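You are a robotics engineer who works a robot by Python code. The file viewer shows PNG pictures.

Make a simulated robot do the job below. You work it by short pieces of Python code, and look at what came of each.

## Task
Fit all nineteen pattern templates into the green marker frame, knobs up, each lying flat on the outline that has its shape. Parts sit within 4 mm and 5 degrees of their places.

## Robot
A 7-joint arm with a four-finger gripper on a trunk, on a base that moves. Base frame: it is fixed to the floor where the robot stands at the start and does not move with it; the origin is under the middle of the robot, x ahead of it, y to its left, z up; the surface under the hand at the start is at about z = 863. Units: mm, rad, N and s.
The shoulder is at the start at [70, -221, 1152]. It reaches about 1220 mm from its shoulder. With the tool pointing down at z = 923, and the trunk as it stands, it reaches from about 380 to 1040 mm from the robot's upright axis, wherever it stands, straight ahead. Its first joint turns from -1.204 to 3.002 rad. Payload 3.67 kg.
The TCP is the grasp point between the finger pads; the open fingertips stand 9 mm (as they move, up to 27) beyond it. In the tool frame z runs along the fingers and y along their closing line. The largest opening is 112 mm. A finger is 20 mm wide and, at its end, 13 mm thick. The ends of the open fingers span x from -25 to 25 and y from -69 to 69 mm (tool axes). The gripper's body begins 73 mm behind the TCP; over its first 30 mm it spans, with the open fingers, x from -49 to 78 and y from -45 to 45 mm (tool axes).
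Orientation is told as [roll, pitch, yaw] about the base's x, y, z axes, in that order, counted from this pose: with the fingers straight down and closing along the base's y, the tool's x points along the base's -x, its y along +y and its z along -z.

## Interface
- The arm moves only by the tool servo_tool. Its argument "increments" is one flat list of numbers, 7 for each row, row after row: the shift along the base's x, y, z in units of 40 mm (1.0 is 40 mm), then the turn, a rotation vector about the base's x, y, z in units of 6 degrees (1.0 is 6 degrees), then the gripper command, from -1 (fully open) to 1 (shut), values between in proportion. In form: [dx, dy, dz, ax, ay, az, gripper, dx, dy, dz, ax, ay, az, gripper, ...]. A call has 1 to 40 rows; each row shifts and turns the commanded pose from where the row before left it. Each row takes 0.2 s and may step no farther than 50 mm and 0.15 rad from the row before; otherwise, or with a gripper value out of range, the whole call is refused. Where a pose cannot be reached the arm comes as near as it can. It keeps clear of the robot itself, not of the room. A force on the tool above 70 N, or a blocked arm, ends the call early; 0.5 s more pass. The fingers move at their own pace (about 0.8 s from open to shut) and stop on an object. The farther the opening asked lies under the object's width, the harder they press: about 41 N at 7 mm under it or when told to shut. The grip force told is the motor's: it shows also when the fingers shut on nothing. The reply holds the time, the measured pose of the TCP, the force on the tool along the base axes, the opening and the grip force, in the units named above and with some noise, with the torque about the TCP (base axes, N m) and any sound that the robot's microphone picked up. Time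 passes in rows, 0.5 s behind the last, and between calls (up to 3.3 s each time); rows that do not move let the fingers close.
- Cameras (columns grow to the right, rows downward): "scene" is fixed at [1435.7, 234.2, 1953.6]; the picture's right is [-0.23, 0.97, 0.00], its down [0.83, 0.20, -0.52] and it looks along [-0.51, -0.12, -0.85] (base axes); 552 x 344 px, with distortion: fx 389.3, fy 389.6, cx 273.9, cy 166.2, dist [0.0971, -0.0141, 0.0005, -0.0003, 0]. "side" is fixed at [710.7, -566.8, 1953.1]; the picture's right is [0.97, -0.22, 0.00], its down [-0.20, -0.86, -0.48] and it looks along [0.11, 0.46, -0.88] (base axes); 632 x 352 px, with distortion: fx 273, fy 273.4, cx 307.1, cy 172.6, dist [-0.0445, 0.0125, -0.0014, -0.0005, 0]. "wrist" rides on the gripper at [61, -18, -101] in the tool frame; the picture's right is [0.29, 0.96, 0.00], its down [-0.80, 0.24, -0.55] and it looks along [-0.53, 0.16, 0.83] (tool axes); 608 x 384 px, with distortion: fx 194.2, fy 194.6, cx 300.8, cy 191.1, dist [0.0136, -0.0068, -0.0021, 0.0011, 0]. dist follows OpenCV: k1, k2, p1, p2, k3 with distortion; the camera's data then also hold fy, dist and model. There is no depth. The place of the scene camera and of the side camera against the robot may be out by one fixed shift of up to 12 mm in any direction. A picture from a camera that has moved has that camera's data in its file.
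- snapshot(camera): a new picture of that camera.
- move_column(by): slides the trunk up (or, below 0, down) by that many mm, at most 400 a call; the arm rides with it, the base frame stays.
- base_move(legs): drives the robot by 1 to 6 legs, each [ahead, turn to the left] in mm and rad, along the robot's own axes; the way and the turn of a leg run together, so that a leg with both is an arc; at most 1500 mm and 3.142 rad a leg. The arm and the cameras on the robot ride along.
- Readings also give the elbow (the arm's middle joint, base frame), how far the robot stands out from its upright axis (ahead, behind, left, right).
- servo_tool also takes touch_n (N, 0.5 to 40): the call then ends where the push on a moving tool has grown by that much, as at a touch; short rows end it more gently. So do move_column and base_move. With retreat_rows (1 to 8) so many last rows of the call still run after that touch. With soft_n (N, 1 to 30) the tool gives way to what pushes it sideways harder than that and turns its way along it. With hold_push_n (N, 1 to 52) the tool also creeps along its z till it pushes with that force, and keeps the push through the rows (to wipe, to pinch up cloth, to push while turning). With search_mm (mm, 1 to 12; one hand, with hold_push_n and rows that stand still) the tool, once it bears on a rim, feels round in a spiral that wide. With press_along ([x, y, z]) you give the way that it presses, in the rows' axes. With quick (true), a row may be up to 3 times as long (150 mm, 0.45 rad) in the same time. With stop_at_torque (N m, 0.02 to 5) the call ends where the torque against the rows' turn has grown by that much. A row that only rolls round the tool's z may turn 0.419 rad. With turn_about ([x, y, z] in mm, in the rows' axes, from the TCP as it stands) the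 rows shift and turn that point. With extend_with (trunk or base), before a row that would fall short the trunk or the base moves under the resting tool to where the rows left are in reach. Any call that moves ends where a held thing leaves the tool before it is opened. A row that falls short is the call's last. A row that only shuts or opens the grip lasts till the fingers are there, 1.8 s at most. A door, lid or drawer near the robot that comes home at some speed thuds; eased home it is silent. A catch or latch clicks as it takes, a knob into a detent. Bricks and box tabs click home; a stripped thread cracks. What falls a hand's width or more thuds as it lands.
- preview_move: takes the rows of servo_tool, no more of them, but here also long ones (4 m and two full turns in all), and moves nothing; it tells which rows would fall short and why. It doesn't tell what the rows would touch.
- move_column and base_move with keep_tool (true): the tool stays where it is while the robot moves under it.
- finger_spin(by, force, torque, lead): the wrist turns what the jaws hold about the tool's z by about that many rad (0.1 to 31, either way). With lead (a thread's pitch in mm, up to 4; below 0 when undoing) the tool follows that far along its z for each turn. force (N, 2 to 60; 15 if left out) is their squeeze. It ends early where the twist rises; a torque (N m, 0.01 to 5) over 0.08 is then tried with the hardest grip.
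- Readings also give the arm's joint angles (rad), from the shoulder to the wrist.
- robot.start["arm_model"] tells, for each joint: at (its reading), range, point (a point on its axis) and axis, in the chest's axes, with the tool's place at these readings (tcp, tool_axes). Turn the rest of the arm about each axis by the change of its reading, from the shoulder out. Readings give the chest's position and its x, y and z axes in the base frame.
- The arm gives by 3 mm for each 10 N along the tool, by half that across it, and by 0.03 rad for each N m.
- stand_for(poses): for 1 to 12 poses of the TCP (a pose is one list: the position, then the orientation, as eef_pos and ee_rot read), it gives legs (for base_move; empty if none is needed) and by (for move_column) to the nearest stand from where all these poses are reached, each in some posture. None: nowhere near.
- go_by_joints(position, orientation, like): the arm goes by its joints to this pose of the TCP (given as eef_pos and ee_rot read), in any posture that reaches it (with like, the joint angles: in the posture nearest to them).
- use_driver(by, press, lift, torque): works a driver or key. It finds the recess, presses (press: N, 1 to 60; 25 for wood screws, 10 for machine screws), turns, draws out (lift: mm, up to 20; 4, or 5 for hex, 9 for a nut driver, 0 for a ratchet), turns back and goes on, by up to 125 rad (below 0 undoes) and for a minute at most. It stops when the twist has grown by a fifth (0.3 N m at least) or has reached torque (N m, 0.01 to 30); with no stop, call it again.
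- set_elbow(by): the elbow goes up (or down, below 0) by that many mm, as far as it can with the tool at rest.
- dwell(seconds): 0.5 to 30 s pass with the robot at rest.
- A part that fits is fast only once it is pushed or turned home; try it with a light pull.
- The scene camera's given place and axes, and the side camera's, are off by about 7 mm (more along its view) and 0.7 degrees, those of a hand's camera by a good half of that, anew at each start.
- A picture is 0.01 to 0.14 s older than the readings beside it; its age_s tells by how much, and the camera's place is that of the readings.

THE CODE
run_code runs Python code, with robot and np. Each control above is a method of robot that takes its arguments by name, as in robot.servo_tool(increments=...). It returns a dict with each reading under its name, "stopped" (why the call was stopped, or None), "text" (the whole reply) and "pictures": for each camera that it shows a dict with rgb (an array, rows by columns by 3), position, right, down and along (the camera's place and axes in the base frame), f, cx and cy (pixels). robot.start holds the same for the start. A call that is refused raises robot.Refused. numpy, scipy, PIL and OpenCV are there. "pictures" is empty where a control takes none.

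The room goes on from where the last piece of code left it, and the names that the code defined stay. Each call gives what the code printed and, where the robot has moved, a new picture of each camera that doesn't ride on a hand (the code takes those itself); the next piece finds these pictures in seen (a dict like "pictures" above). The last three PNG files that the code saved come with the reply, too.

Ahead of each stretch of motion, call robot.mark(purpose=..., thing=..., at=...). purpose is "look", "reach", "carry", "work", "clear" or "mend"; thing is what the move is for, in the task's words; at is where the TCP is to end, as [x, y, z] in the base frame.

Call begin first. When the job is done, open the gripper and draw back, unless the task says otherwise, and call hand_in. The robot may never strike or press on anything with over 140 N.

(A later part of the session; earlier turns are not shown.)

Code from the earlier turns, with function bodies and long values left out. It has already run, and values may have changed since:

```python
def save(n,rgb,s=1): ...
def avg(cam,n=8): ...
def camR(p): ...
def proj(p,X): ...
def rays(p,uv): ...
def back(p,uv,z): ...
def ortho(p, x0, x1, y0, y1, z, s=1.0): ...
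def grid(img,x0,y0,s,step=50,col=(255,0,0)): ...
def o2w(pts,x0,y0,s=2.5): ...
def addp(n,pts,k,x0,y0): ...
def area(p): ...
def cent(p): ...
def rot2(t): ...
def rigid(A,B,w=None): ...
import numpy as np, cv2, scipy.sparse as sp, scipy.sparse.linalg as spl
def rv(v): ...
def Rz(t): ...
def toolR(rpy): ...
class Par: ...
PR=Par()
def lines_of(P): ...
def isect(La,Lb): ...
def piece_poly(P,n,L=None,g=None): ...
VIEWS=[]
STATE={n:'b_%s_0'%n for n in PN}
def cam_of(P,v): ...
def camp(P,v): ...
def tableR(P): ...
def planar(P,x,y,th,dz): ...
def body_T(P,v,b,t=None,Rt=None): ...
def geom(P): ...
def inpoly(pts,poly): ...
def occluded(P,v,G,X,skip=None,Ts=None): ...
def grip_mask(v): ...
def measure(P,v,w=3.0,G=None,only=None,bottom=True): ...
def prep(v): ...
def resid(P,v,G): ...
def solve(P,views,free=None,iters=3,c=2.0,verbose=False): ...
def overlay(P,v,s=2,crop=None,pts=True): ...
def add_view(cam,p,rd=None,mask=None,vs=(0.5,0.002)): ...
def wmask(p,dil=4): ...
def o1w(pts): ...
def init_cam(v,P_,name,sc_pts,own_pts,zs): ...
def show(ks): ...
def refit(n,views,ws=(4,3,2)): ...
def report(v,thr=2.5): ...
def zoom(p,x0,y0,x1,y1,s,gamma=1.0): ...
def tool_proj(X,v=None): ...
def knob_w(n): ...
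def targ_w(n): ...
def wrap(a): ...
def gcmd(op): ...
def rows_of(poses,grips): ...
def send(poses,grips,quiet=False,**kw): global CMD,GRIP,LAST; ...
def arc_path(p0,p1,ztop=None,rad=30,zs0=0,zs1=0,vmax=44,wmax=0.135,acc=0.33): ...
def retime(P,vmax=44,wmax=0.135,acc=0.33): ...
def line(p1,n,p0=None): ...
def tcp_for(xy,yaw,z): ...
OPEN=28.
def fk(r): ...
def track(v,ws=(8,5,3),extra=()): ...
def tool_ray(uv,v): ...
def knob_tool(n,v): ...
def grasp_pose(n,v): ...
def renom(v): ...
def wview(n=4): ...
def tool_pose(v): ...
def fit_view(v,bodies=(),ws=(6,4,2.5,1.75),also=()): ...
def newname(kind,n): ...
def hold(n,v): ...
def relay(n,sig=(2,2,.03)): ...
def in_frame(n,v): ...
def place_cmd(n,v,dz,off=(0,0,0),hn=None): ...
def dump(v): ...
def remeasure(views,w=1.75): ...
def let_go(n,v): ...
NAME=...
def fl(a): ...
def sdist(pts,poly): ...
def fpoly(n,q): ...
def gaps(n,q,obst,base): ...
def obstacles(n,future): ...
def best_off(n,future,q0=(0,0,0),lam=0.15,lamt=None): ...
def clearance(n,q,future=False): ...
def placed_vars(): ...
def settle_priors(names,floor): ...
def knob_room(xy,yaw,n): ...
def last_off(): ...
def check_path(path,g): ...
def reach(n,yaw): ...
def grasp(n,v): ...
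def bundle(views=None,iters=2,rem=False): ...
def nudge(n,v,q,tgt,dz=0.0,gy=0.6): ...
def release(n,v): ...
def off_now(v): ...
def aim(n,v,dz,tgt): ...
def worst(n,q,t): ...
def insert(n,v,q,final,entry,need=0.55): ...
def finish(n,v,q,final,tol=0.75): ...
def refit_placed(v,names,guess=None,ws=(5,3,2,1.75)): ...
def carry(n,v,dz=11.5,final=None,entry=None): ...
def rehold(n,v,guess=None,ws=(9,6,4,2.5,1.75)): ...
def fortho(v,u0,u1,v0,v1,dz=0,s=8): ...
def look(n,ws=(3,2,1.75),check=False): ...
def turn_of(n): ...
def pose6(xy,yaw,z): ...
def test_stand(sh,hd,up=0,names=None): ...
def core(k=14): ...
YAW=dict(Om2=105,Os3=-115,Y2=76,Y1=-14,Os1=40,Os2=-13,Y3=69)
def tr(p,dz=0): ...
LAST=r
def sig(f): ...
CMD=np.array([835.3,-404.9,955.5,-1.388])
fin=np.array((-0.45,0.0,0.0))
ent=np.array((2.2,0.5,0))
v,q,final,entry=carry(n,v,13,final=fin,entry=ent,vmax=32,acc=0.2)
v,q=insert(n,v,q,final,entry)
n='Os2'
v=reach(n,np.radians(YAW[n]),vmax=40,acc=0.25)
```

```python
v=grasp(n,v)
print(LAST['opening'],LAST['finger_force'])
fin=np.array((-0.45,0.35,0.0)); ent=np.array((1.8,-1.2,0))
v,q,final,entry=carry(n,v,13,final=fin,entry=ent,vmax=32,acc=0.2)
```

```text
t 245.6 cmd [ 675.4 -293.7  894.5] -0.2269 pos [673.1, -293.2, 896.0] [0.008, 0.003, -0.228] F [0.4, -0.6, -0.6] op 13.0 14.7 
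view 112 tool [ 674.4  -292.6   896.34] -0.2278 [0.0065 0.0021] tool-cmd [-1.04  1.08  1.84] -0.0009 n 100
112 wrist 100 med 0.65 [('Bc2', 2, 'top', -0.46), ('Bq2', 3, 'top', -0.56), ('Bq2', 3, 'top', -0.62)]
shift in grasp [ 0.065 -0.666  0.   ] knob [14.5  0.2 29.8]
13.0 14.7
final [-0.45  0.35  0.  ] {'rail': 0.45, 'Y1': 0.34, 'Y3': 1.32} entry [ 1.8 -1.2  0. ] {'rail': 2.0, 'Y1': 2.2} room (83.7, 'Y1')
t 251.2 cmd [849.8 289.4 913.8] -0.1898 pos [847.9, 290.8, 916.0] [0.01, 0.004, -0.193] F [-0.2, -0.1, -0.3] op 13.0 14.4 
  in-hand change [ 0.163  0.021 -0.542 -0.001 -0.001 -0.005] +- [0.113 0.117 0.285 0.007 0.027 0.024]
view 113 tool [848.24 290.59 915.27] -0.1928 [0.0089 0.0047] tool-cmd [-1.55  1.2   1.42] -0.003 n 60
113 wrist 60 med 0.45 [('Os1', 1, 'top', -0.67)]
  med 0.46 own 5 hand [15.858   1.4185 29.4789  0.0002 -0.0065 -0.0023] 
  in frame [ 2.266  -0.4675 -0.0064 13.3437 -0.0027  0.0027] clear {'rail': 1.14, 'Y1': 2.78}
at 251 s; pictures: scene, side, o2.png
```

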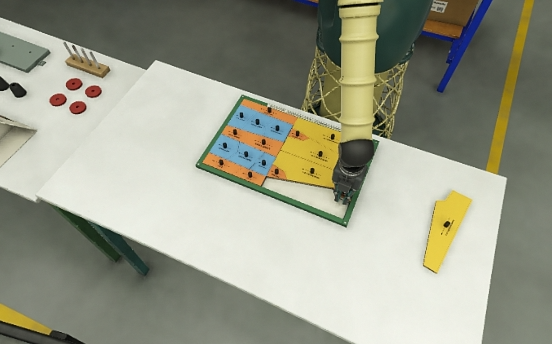

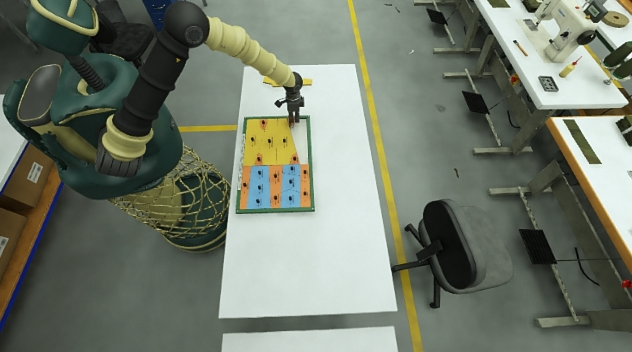

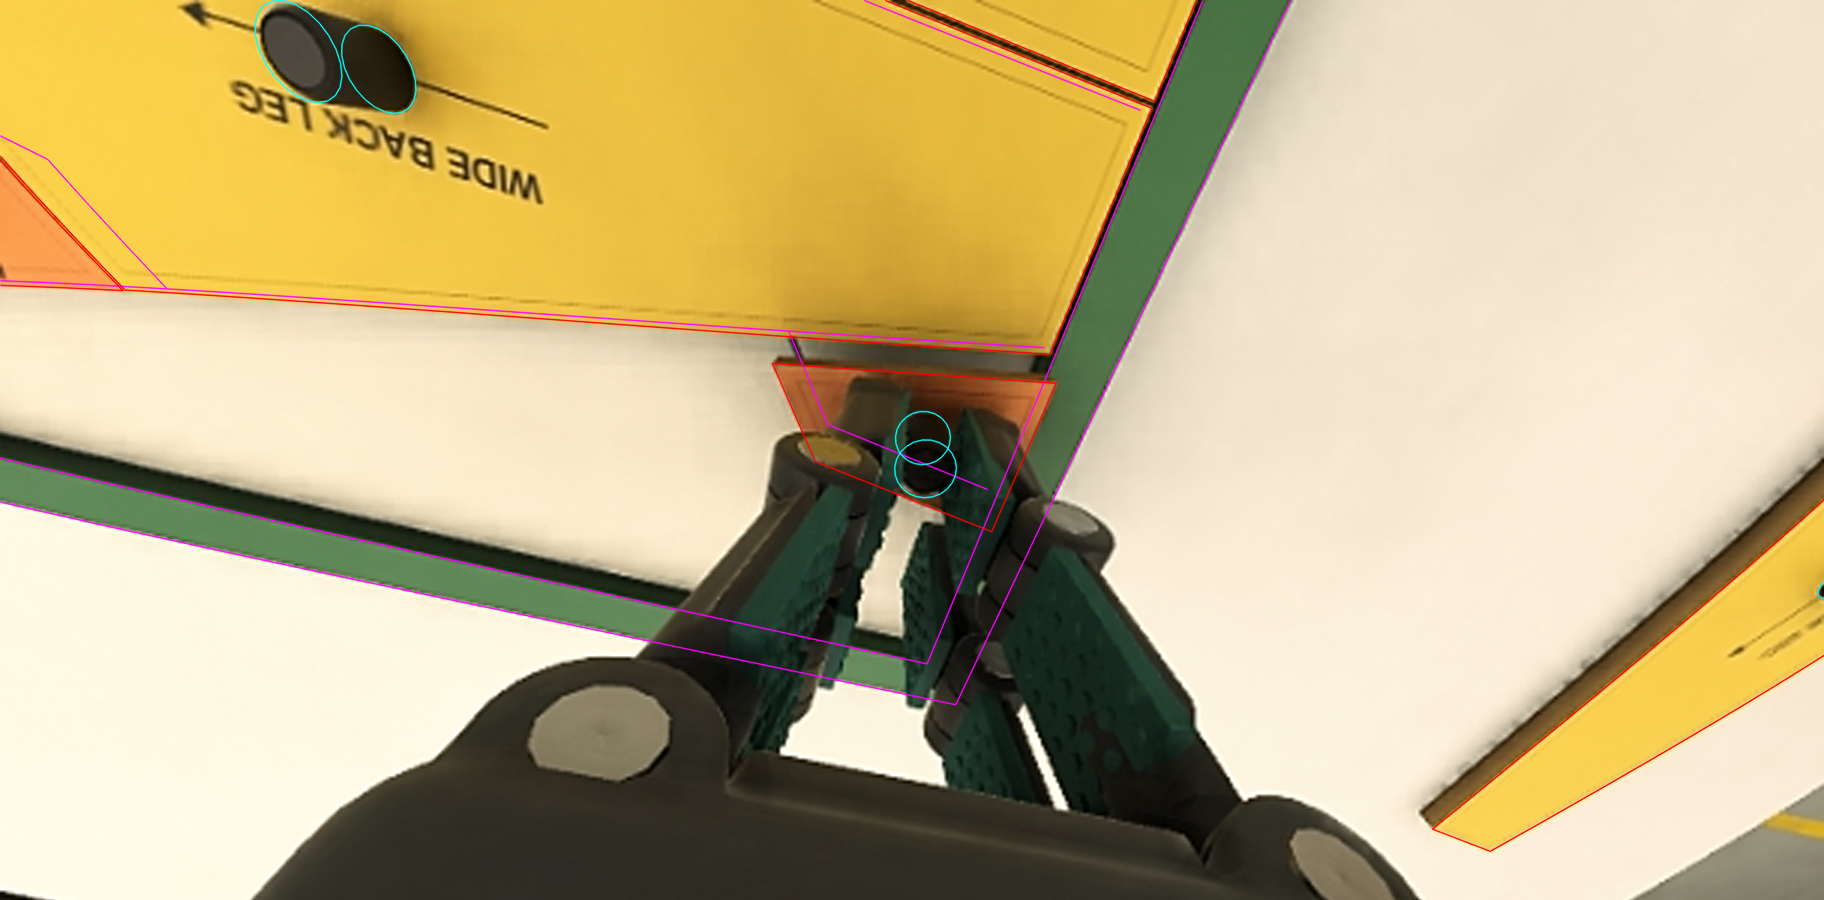

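```python
v,q=insert(n,v,q,final,entry)
```

```text
down [ -2.2167   1.5047 -13.6448   0.0039]
t 252.6 cmd [847.6 290.9 900.2] -0.186 pos [846.7, 292.8, 901.5] [0.009, 0.003, -0.184] F [1.1, -0.1, 0.6] op 13.0 15.0 
view 114 tool [846.19 291.69 902.22] -0.1839 [0.0088 0.0034] tool-cmd [-1.38  0.8   2.02] 0.002 n 52
114 wrist 52 med 0.45 [('Os1', 1, 'top', -0.67), ('Os1', 1, 'top', -0.53)]
  med 0.43 own 4 hand [15.8467  1.3962 29.4451  0.0001 -0.0066 -0.0021] 
  in frame [ 0.0819  0.0699  0.0024  0.3107 -0.0016  0.0025] clear {'rail': 0.68, 'Y1': 0.73}
  worst vertex 0.69 torque [-0.02, -0.02, 0.0]
at 253 s; pictures: scene, side, o2.png
```

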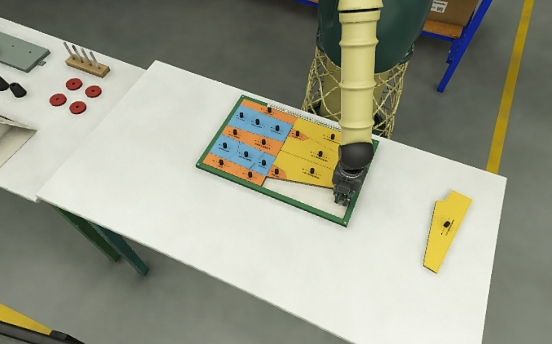

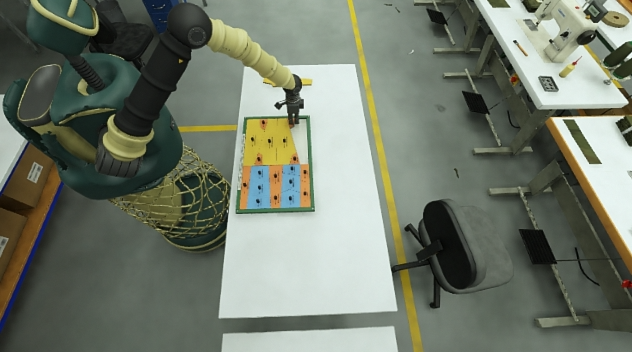

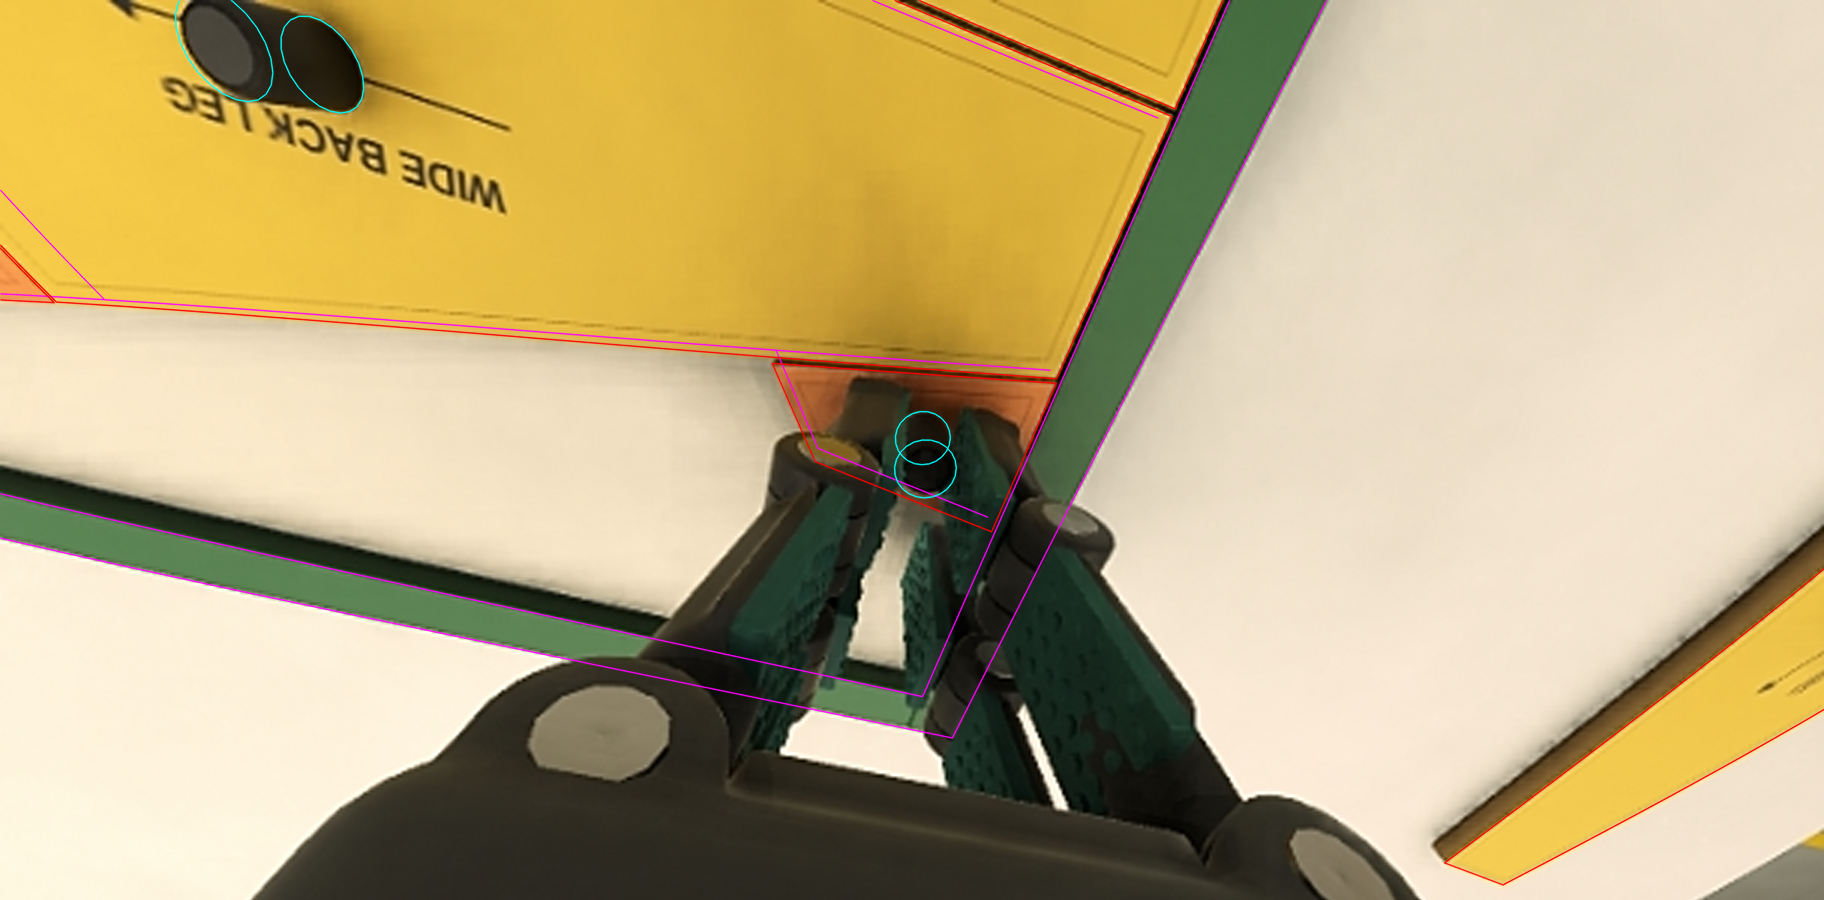

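```python
final=np.array((-0.65,0.45,0.0))
v=finish(n,v,q,final,tol=0.5)
bundle(core())
for m in ['Y1','Os1','Os2','Bq2','Om2']: print(m,np.round(PR[STATE[m]],3))
n='Y3'
print(clearance(n,np.zeros(3),True))
bo=best_off(n,True,lam=0.05); print(bo, clearance(n,bo))
print(np.round(piece_poly(PR,n),1), np.degrees(turn_of(n)))
```

```text
nudge [-0.6598  0.4716  0.3    -0.0015]
t 253.2 cmd [846.9 291.4 900.5] -0.1874 pos [846.6, 292.8, 901.5] [0.009, 0.003, -0.184] F [-0.6, -0.1, 1.5] op 13.0 14.3 
view 115 tool [846.1  291.69 902.22] -0.1838 [0.0089 0.0035] tool-cmd [-0.81  0.33  1.72] 0.0036 n 54
115 wrist 54 med 0.5 [('Os1', 1, 'top', -0.64), ('Os1', 1, 'top', -0.55)]
  med 0.51 own 5 hand [15.8237  1.3829 29.4883  0.     -0.0066 -0.0021] 
  in frame [ 0.0126  0.0407  0.0024  0.2697 -0.0018  0.0025] clear {'rail': 0.71, 'Y1': 0.65}
t 254.5 cmd [846.9 291.4 938.5] -0.1874 pos [846.1, 291.9, 939.0] [0.009, 0.003, -0.184] F [0.0, -0.5, -0.4] op 28.0 0.1 
view 116 tool [846.2  291.76 940.04] -0.1843 [0.0087 0.003 ] tool-cmd [-0.71  0.39  1.54] 0.0032 n 72
116 wrist 72 med 0.35 [('Os1', 1, 'top', -0.63), ('Os2', 8, 'seam', 0.44)]
placed Os2 [0.0126 0.0407 0.0024] -> [-0.0011  0.0459  0.0026] {'rail': 0.7, 'Y1': 0.71} | neighbours moved {'Y1': [-0.084, -0.091, -0.0]}
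bundle 52 0.519 10 s {'z0': 858.2, 'zq': 0.75, 'zs': 5.37, 'th': 8.12, 'hr': 13.92, 'wr': 15.31, 'hu': 150.73, 'hv': 240.86, 'g': 0.48, 'eb': 0.69, 'sl': 3.55} [-1.3278  0.7323 -0.4307  0.0079  0.0054  0.0014] [722.1697  96.3867  -0.1863]
Y1 [-0.337 -0.257 -0.003]
Os1 [-0.273  0.126  0.003]
Os2 [0.016 0.018 0.003]
Bq2 [-0.123 -0.082  0.005]
Om2 [-0.149 -0.643 -0.002]
{'rail': 0.77, 'Os1': 0.97, 'Os2': 0.73, 'Bq2': 0.7, 'Om2': 1.41, 'Y1': 0.95}
[ 0.05916516 -0.01567832 -0.00032645] {'rail': 0.67, 'Os1': 0.98, 'Os2': 0.78, 'Bq2': 0.69, 'Om2': 1.4, 'Y1': 1.03}
[[  31.6 -145.2]
 [  31.6  124. ]
 [ -27.5  124. ]
 [ -33.5   76.2]
 [ -53.6   62.2]
 [  -7.  -145.2]] -79.83411364973794
at 254 s; pictures: scene, side, o3.png
```

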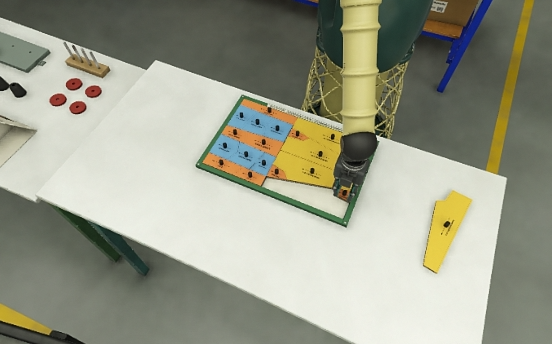

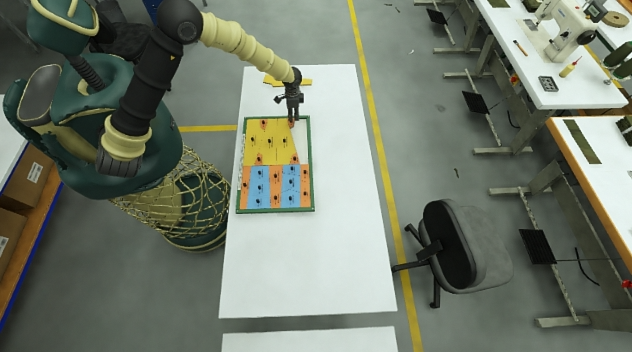

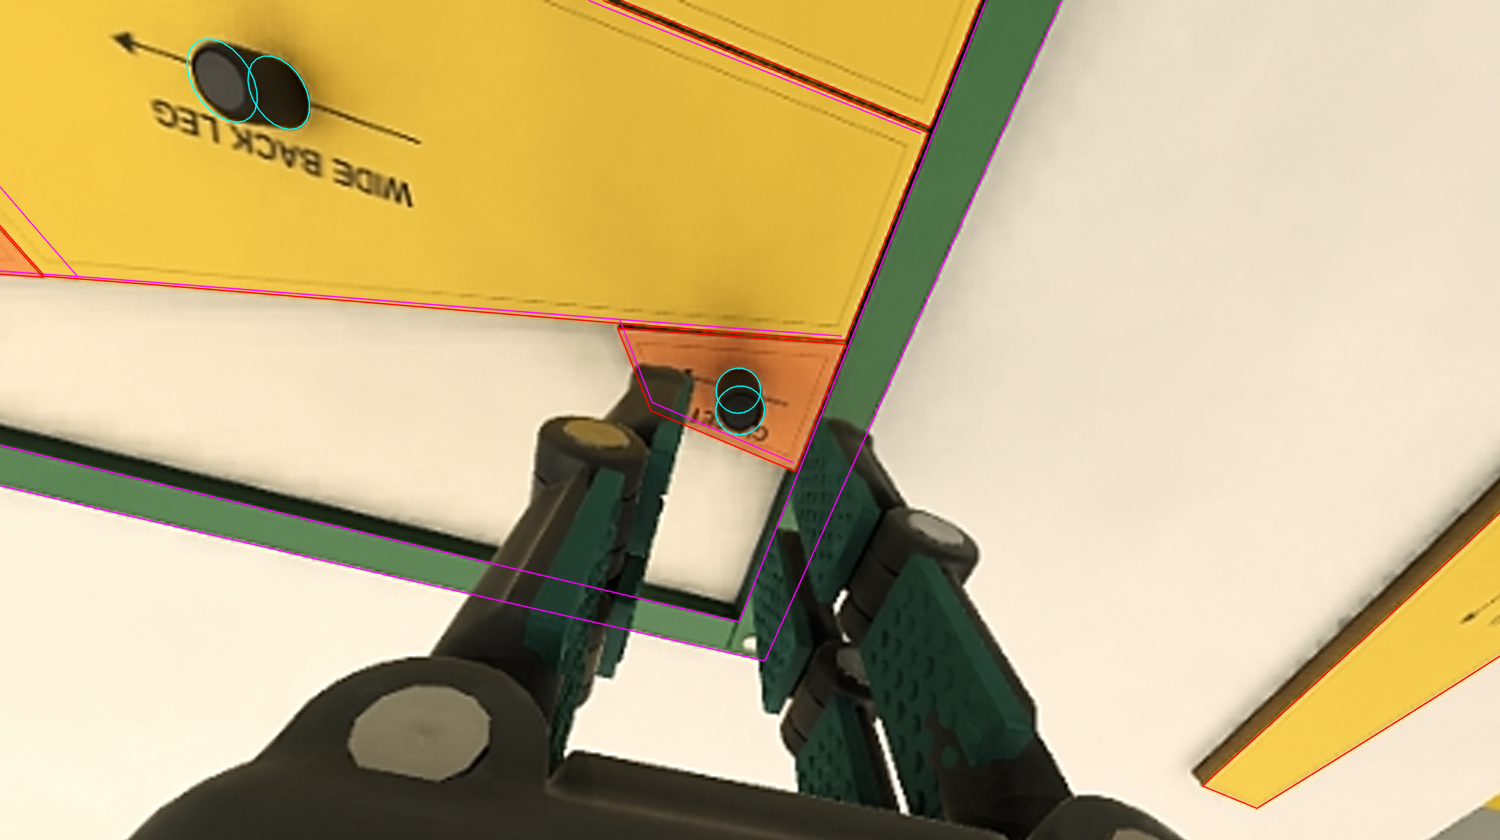

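```python
HOLD=gcmd(9.0)
v=reach(n,np.radians(YAW[n]),vmax=40,acc=0.25)
print(LAST['chest axes'],LAST['joint angles'])
```

```text
room pick (99, None)
t 257.9 cmd [866.7 605.6 932.4] 1.2043 pos [865.5, 606.5, 933.7] [0.006, 0.006, 1.204] F [-0.7, -0.1, 0.6] op 28.0 0.1 
view 117 tool [865.83 606.66 933.75] 1.2039 [0.0071 0.0064] tool-cmd [-0.9   1.04  1.31] -0.0004 n 22
117 wrist 22 med 0.25 []
med 0.25 own edges 11 rms px 0.07 max 0.17 moved [ 0.369 -0.383 -0.001] knob [15.4 -1.4 67.7]
[[1.0, -0.0075, -0.0001], [0.0075, 1.0, -0.0002], [0.0001, 0.0002, 1.0]] [2.037, -0.319, 0.85, 1.14, -0.698, -1.105, -0.15]
at 258 s; pictures: scene, side, o1.png
```

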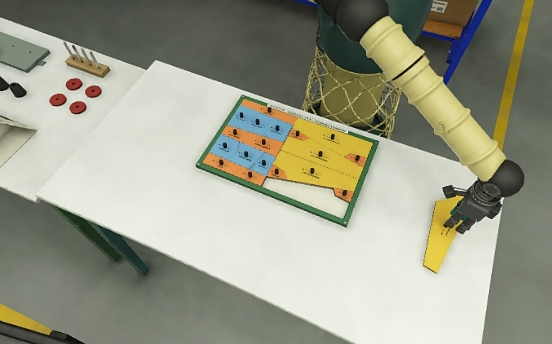

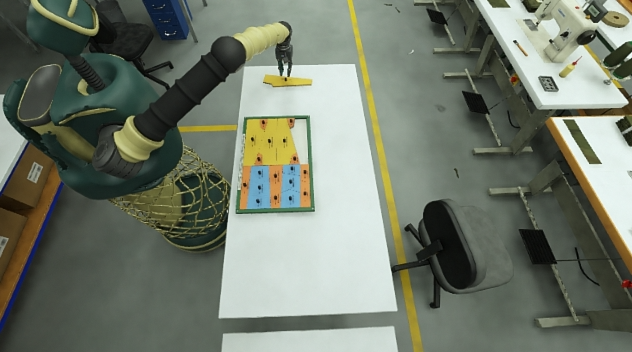

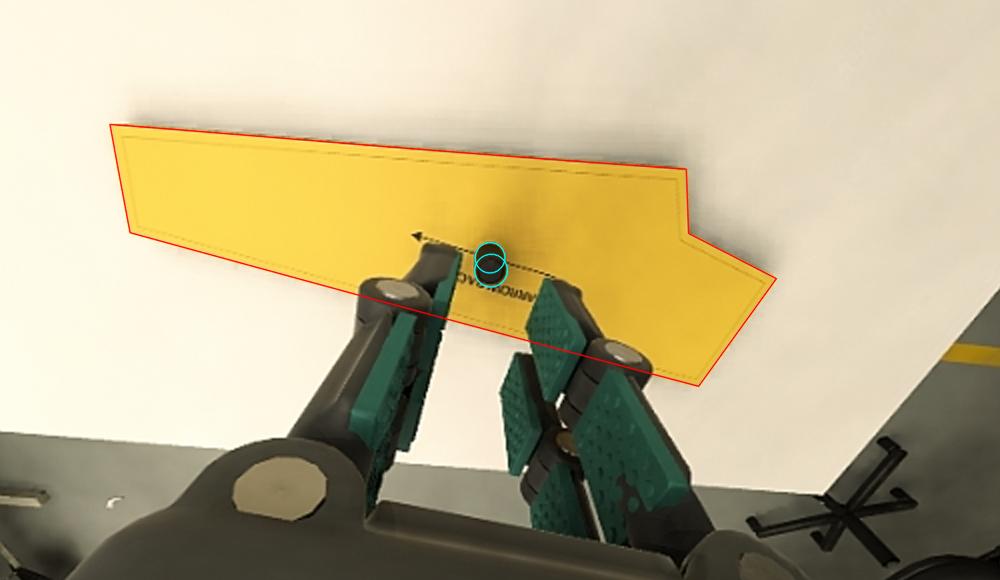

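```python
v=grasp(n,v)
print(LAST['opening'],LAST['finger_force'])
fin=np.array((0.0,0.0,0.0)); ent=fin.copy()
v,q,final,entry=carry(n,v,13,final=fin,entry=ent,vmax=32,acc=0.2)
```

```text
t 259.5 cmd [868.5 604.3 894.6] 1.2043 pos [867.2, 604.5, 896.2] [0.005, 0.003, 1.205] F [0.9, -0.8, 2.1] op 13.0 17.0 
view 118 tool [867.2  604.38 896.4 ] 1.2052 [0.0047 0.0047] tool-cmd [-1.32  0.08  1.85] 0.001 n 24
118 wrist 24 med 0.3 []
shift in grasp [0.657 0.001 0.002] knob [13.8  0.4 30.3]
13.0 17.0
final [0. 0. 0.] {'rail': 0.77, 'Os1': 0.97, 'Os2': 0.73, 'Bq2': 0.7, 'Om2': 1.41, 'Y1': 0.95} entry [0. 0. 0.] {'rail': 0.77, 'Os1': 0.97, 'Os2': 0.73, 'Bq2': 0.7, 'Om2': 1.41, 'Y1': 0.95} room (62.4, 'Y1')
t 264.1 cmd [874.5 184.3 914.2] -0.1918 pos [873.0, 185.4, 916.2] [0.007, 0.001, -0.191] F [0.1, 0.2, -1.2] op 13.0 20.0 
  in-hand change [ 0.01   0.044 -0.05   0.     0.    -0.002] +- [0.029 0.127 0.043 0.    0.001 0.003]
view 119 tool [872.45 184.71 915.91] -0.1912 [0.0061 0.0027] tool-cmd [-2.02  0.43  1.71] 0.0006 n 90
119 wrist 90 med 0.69 [('F', 26, 'rin', -0.53)]
  med 0.67 own 11 hand [12.8694  0.328  30.2447  0.0034 -0.0047 -0.0058] 
  in frame [ 0.4205 -0.4962 -0.0015 13.2878  0.0028  0.0017] clear {'rail': 0.16, 'Os1': 1.06, 'Os2': 1.32, 'Bq2': 0.22, 'Om2': 0.92, 'Y1': 1.36}
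at 264 s; pictures: scene, side, o2.png
```

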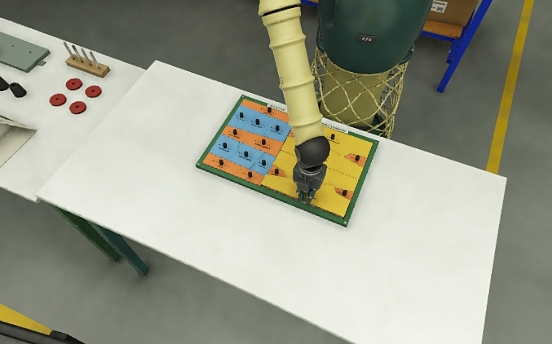

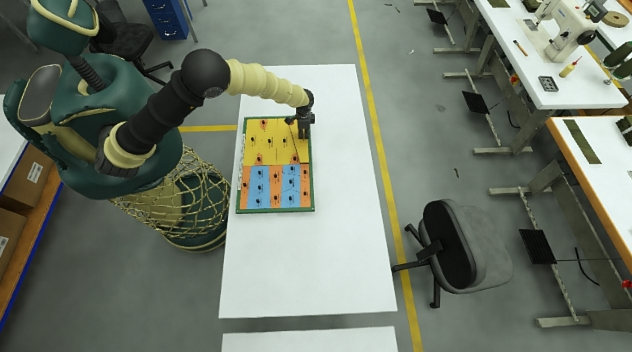

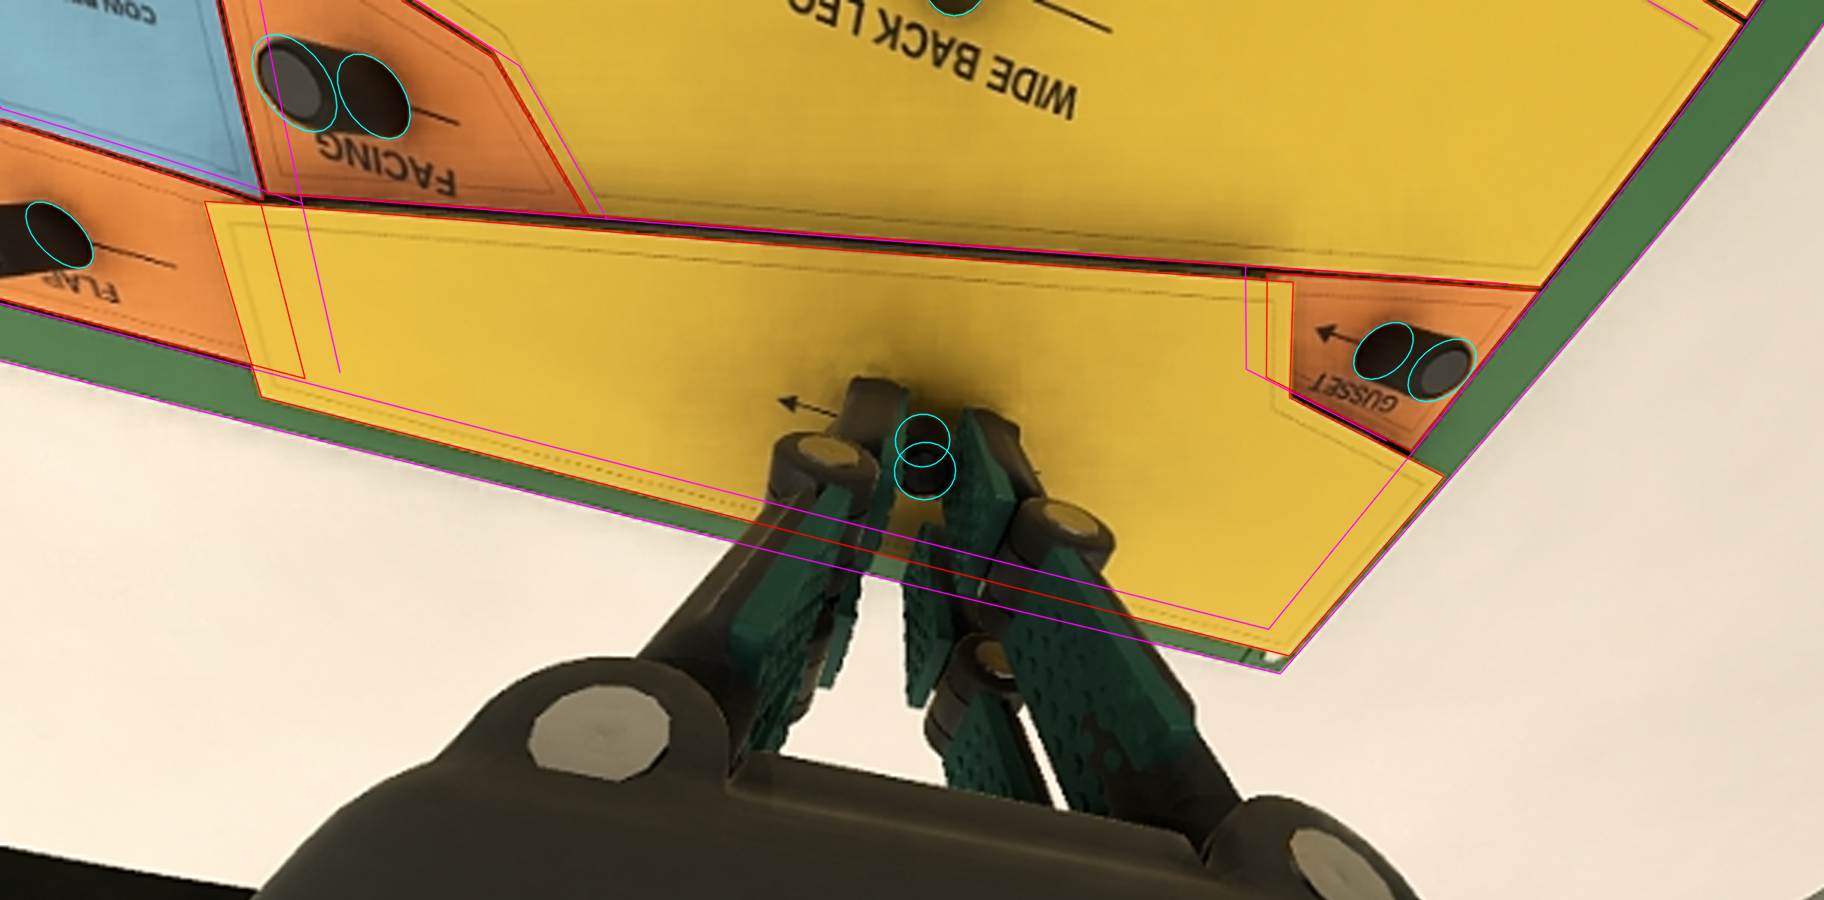

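```python
v,q=insert(n,v,q,final,entry,need=0.35)
```

```text
line up [-0.2529  0.3953 -3.0881  0.0019]
t 264.7 cmd [874.2 184.7 911.1] -0.1899 pos [873.3, 184.9, 913.0] [0.007, 0.001, -0.191] F [-0.9, -0.1, -1.3] op 13.0 19.9 
view 120 tool [872.88 184.5  913.17] -0.191 [0.0061 0.0032] tool-cmd [-1.34 -0.18  2.05] -0.0011 n 88
120 wrist 88 med 0.67 [('F', 26, 'rin', -0.49), ('Os1', 11, 'seam', -0.29)]
  med 0.7 own 11 hand [12.872   0.324  30.2347  0.0034 -0.0046 -0.0062] 
  in frame [ 0.8638 -0.6309 -0.0013 10.564   0.0027  0.0018] clear {'rail': -0.26, 'Os1': 1.49, 'Os2': 1.74, 'Bq2': 0.26, 'Om2': 0.79, 'Y1': 1.75}
line up [-0.4546  0.4211 -0.3644  0.0008]
t 265.3 cmd [873.8 185.1 910.8] -0.1891 pos [872.4, 186.3, 913.2] [0.007, 0.001, -0.191] F [0.1, -0.4, -0.7] op 13.0 20.0 
view 121 tool [872.66 185.33 912.84] -0.1909 [0.0061 0.0026] tool-cmd [-1.1   0.23  2.08] -0.0018 n 88
121 wrist 88 med 0.66 [('F', 26, 'rin', -0.51)]
  med 0.69 own 11 hand [12.8726  0.3225 30.2306  0.0034 -0.0045 -0.0064] 
  in frame [ 0.5186  0.1426 -0.0012 10.224   0.0035  0.0018] clear {'rail': 0.1, 'Os1': 1.34, 'Os2': 0.91, 'Bq2': 0.85, 'Om2': 1.56, 'Y1': 1.58}
line up [-0.2516 -0.1922 -0.0241  0.0004]
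t 265.9 cmd [873.5 184.9 910.7] -0.1886 pos [871.4, 186.2, 912.3] [0.007, 0.001, -0.191] F [-1.4, -0.1, -1.4] op 13.0 20.0 
view 122 tool [871.86 184.82 912.09] -0.1909 [0.0063 0.0027] tool-cmd [-1.64 -0.09  1.36] -0.0023 n 90
122 wrist 90 med 0.67 [('F', 26, 'rin', -0.54)]
  med 0.7 own 11 hand [12.8717  0.3142 30.223   0.0034 -0.0044 -0.0065] 
  in frame [-0.1756 -0.5061 -0.0013  9.4891  0.0035  0.0022] clear {'rail': 0.79, 'Os1': 0.51, 'Os2': 0.71, 'Bq2': 0.21, 'Om2': 0.91, 'Y1': 0.76}
line up [0.2899 0.257  0.2108 0.0004]
t 266.7 cmd [873.8 185.2 910.9] -0.1883 pos [872.2, 186.2, 911.3] [0.007, 0.001, -0.191] F [0.7, -1.6, -1.5] op 13.0 19.9 
view 123 tool [872.13 185.31 912.93] -0.191 [0.0062 0.0029] tool-cmd [-1.67  0.15  1.99] -0.0027 n 90
123 wrist 90 med 0.66 [('F', 26, 'rin', -0.51)]
  med 0.68 own 11 hand [12.8701  0.3152 30.2234  0.0034 -0.0043 -0.0065] 
  in frame [-0.0157  0.0243 -0.0013 10.3314  0.0032  0.0022] clear {'rail': 0.62, 'Os1': 0.78, 'Os2': 0.7, 'Bq2': 0.74, 'Om2': 1.44, 'Y1': 1.03}
Traceback (most recent call last):
  File "code98", line 1, in <module>
    v,q=insert(n,v,q,final,entry,need=0.35)
        ~~~~~~^^^^^^^^^^^^^^^^^^^^^^^^^^^^^
RuntimeError: not lined up
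at 267 s; pictures: scene, side
```

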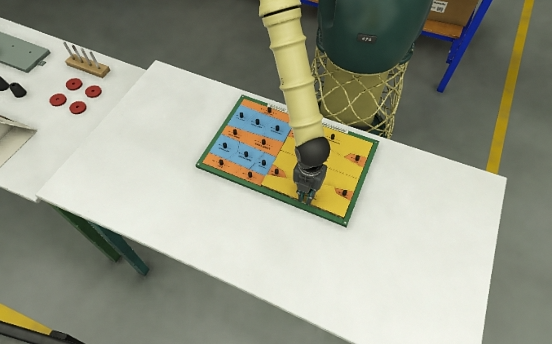

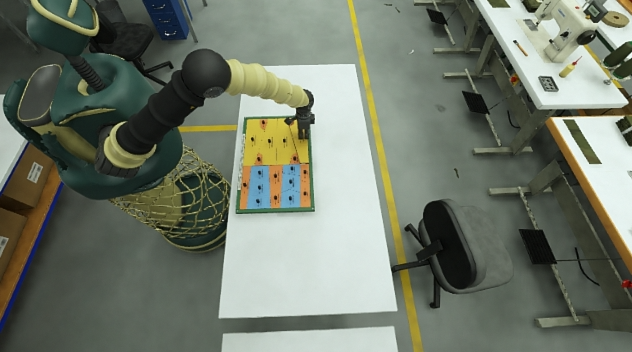

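```python
v=VIEWS[-1]; q=in_frame(n,v); print(np.round(q,3))
p0=CMD.copy(); p0[3]=-0.1903
path=[p0-np.array([0,0,q[3]-d,0]) for d in (7.5,4.5,2.0,-0.3)]
r=send(path,[HOLD]*len(path),touch_n=6)
v,q=look(n)
print(r['ft_torque'],r['stopped'])
save('o2.png',overlay(PR,v,3,(0,0,608,300),False))
```

```text
[-0.016  0.024 -0.001 10.331  0.003  0.002]
t 268.0 cmd [873.8 185.2 900.3] -0.1903 pos [872.3, 186.5, 902.4] [0.007, 0.001, -0.191] F [0.6, 0.8, -1.2] op 13.0 19.8 
view 124 tool [871.92 185.2  902.54] -0.191 [0.0057 0.0026] tool-cmd [-1.88  0.04  2.23] -0.0007 n 98
124 wrist 98 med 0.77 [('F', 26, 'rin', -0.54), ('Bq2', 8, 'seam', 0.28), ('Bq2', 8, 'seam', -0.29), ('Y1', 15, 'seam', -0.27), ('Y1', 15, 'seam', -0.26), ('Y3', 5, 'top', 0.54)]
  med 0.69 own 11 hand [12.8607  0.3253 30.2103  0.0036 -0.0049 -0.0061] 
  in frame [-0.1786 -0.1262 -0.0011 -0.052   0.0032  0.0011] clear {'rail': 0.81, 'Os1': 0.61, 'Os2': 0.65, 'Bq2': 0.58, 'Om2': 1.29, 'Y1': 0.83}
[-0.04, -0.03, 0.03] None
at 268 s; pictures: scene, side, o2.png
```

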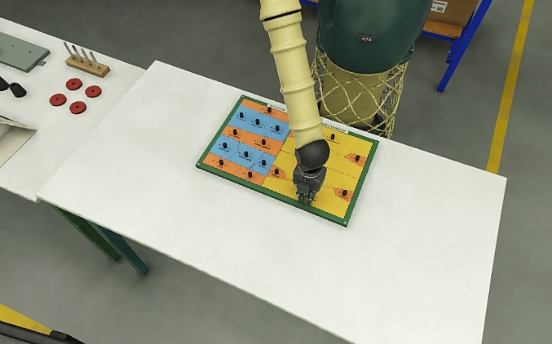

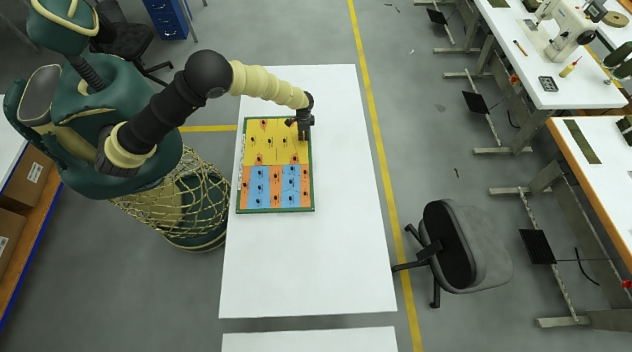

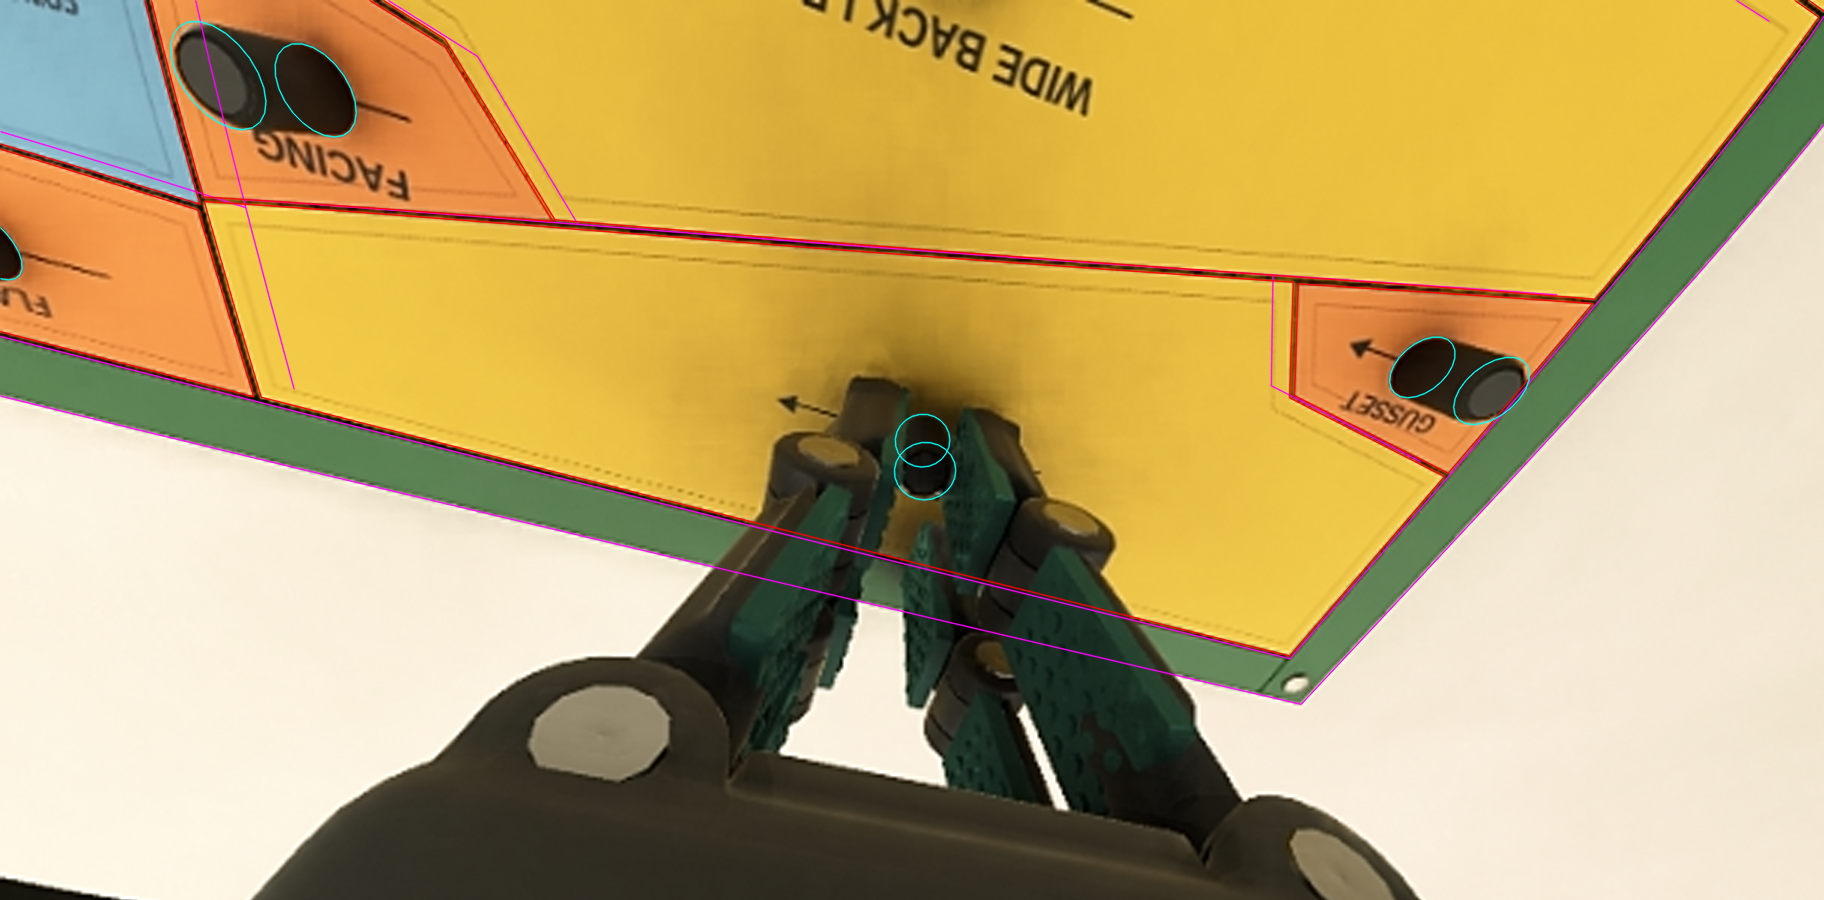

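```python
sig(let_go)
pn=let_go(n,v); print(pn, STATE[n], np.round(PR[STATE[n]],3))
p0=CMD.copy(); goal=np.array([715,110,1150,p0[3]])
# straight up past the knobs, then a curve up and back
pts=[p0.copy(),p0.copy(),p0+[0,0,5,0],p0+[0,0,18,0],p0+[0,0,40,0]]
a=pts[-1]; c1=a+np.array([0,0,90,0])
T=np.linspace(0,1,400)[:,None]; B=(1-T)**2*a+2*T*(1-T)*c1+T**2*goal
s=np.r_[0,np.cumsum(np.linalg.norm(np.diff(B[:,:3],axis=0),axis=1))]
steps=np.array([30,37,42,44,44,40,32,22,12,5.]); cs=np.cumsum(steps)/steps.sum()*s[-1]
pts+= [np.array([np.interp(c,s,B[:,k]) for k in range(4)]) for c in cs]
g=[gcmd(OPEN)]*6+list(np.linspace(gcmd(OPEN),-1,7)[1:])+[-1]*3
print(len(pts),len(g),s[-1],np.round(np.linalg.norm(np.diff(np.array(pts)[:,:3],axis=0),axis=1),1))
check_path(pts,g)
robot.mark(purpose='clear',thing=NAME[n],at=fl(goal[:3]))
r=send(pts,g)
print(r['text'])
```

```text
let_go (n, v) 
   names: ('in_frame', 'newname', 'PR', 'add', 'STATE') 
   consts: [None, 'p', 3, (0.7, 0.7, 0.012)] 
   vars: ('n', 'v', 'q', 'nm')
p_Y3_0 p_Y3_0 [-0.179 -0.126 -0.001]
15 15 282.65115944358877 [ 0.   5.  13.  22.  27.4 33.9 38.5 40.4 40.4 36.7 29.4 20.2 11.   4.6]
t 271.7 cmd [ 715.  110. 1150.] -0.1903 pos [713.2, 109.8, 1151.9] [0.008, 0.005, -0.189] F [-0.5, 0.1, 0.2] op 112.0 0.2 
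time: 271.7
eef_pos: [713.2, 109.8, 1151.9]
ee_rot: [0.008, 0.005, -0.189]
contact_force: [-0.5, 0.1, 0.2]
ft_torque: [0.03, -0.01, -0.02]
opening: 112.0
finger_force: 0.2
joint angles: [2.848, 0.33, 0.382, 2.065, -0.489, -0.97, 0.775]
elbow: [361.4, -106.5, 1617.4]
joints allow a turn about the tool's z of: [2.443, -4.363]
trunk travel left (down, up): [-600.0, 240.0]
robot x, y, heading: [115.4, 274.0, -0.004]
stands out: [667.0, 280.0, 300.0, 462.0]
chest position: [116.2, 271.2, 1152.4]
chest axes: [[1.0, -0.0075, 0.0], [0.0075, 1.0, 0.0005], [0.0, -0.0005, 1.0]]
at 272 s; pictures: scene, side
```

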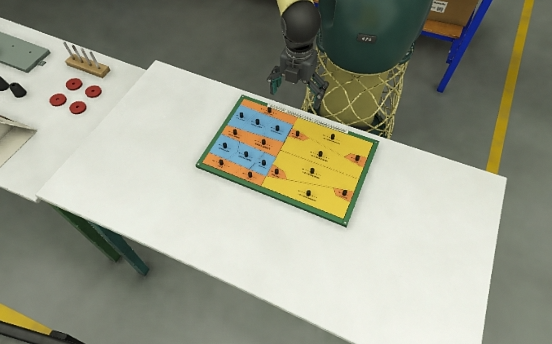

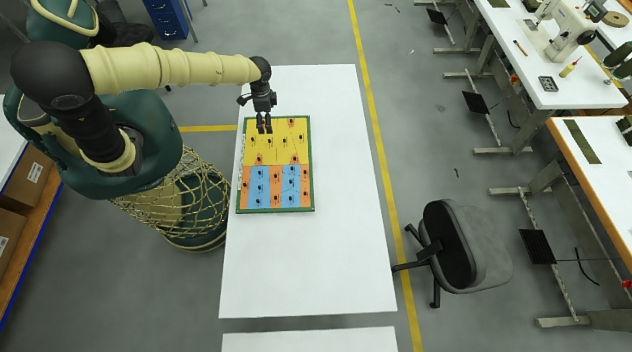

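```python
v=wview(8)
m=fit_view(v,[],ws=(4,3,2)); report(v)
pw=np.clip(v['p']['rgb'],0,255).astype(np.uint8)
save('a.png',pw[0:300,80:530],4)
save('b.png',overlay(PR,v,4,(80,0,530,300),False))
ps=avg('scene',10)
save('c.png',np.clip(ps['rgb'],0,255).astype(np.uint8)[85:235,185:390],8)
for k in STATE: print(k, STATE[k], np.round(PR[STATE[k]][:2],2), round(float(np.degrees(PR[STATE[k]][2])),2), 'edges seen',len(v['ei'].get(k,[]))//2)
```

```text
125 wrist 116 med 0.93 [('F', 24, 'rin', 0.54), ('F', 26, 'rin', -0.76), ('F', 26, 'rin', -0.61), ('F', 27, 'rin', 0.86), ('F', 27, 'rin', 0.83), ('Os1', 0, 'top', -0.58), ('Os2', 2, 'top', -0.8), ('Os2', 2, 'top', -0.65), ('Os3', 1, 'top', -0.56), ('Os3', 1, 'top', -0.56), ('Os3', 2, 'top', -0.66), ('Os3', 2, 'top', -0.58), ('Y1', 2, 'top', -0.54), ('Os4', 2, 'top', -0.49), ('Y3', 4, 'top', -0.52), ('Y3', 4, 'top', -0.6), ('Y3', 5, 'top', -0.47)]
Bc1 p_Bc1_6 [-0.11 -1.13] 0.05 edges seen 1
Os1 p_Os1_0 [-0.27  0.13] 0.16 edges seen 3
Bq1 p_Bq1_2 [-0.95 -0.17] -0.01 edges seen 2
Os2 p_Os2_0 [0.02 0.02] 0.17 edges seen 1
Bc2 p_Bc2_3 [-0.57 -0.44] -0.2 edges seen 2
Om1 p_Om1_3 [-0.62 -0.45] 0.32 edges seen 2
Bv1 p_Bv1_5 [-0.61 -1.88] 0.15 edges seen 3
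Bv2 p_Bv2_2 [-0.5  -0.53] -0.04 edges seen 2
Os3 p_Os3_1 [-0.78  0.06] -0.14 edges seen 3
Bq2 p_Bq2_3 [-0.12 -0.08] 0.27 edges seen 2
Om2 p_Om2_1 [-0.15 -0.64] -0.13 edges seen 3
Ol p_Ol_3 [-0.34 -0.41] 0.19 edges seen 1
Y1 p_Y1_2 [-0.34 -0.26] -0.19 edges seen 5
Os4 p_Os4_1 [-0.   -0.24] 0.21 edges seen 3
Om3 p_Om3_4 [-0.23 -0.84] 0.53 edges seen 1
Y2 p_Y2_1 [-0.54  0.04] -0.25 edges seen 5
Y3 p_Y3_0 [-0.18 -0.13] -0.06 edges seen 5
Om4 p_Om4_1 [-0.58 -0.38] 0.03 edges seen 1
Y4 p_Y4_3 [-0.34 -0.47] -0.11 edges seen 6
at 272 s; pictures: a.png, b.png, c.png
```

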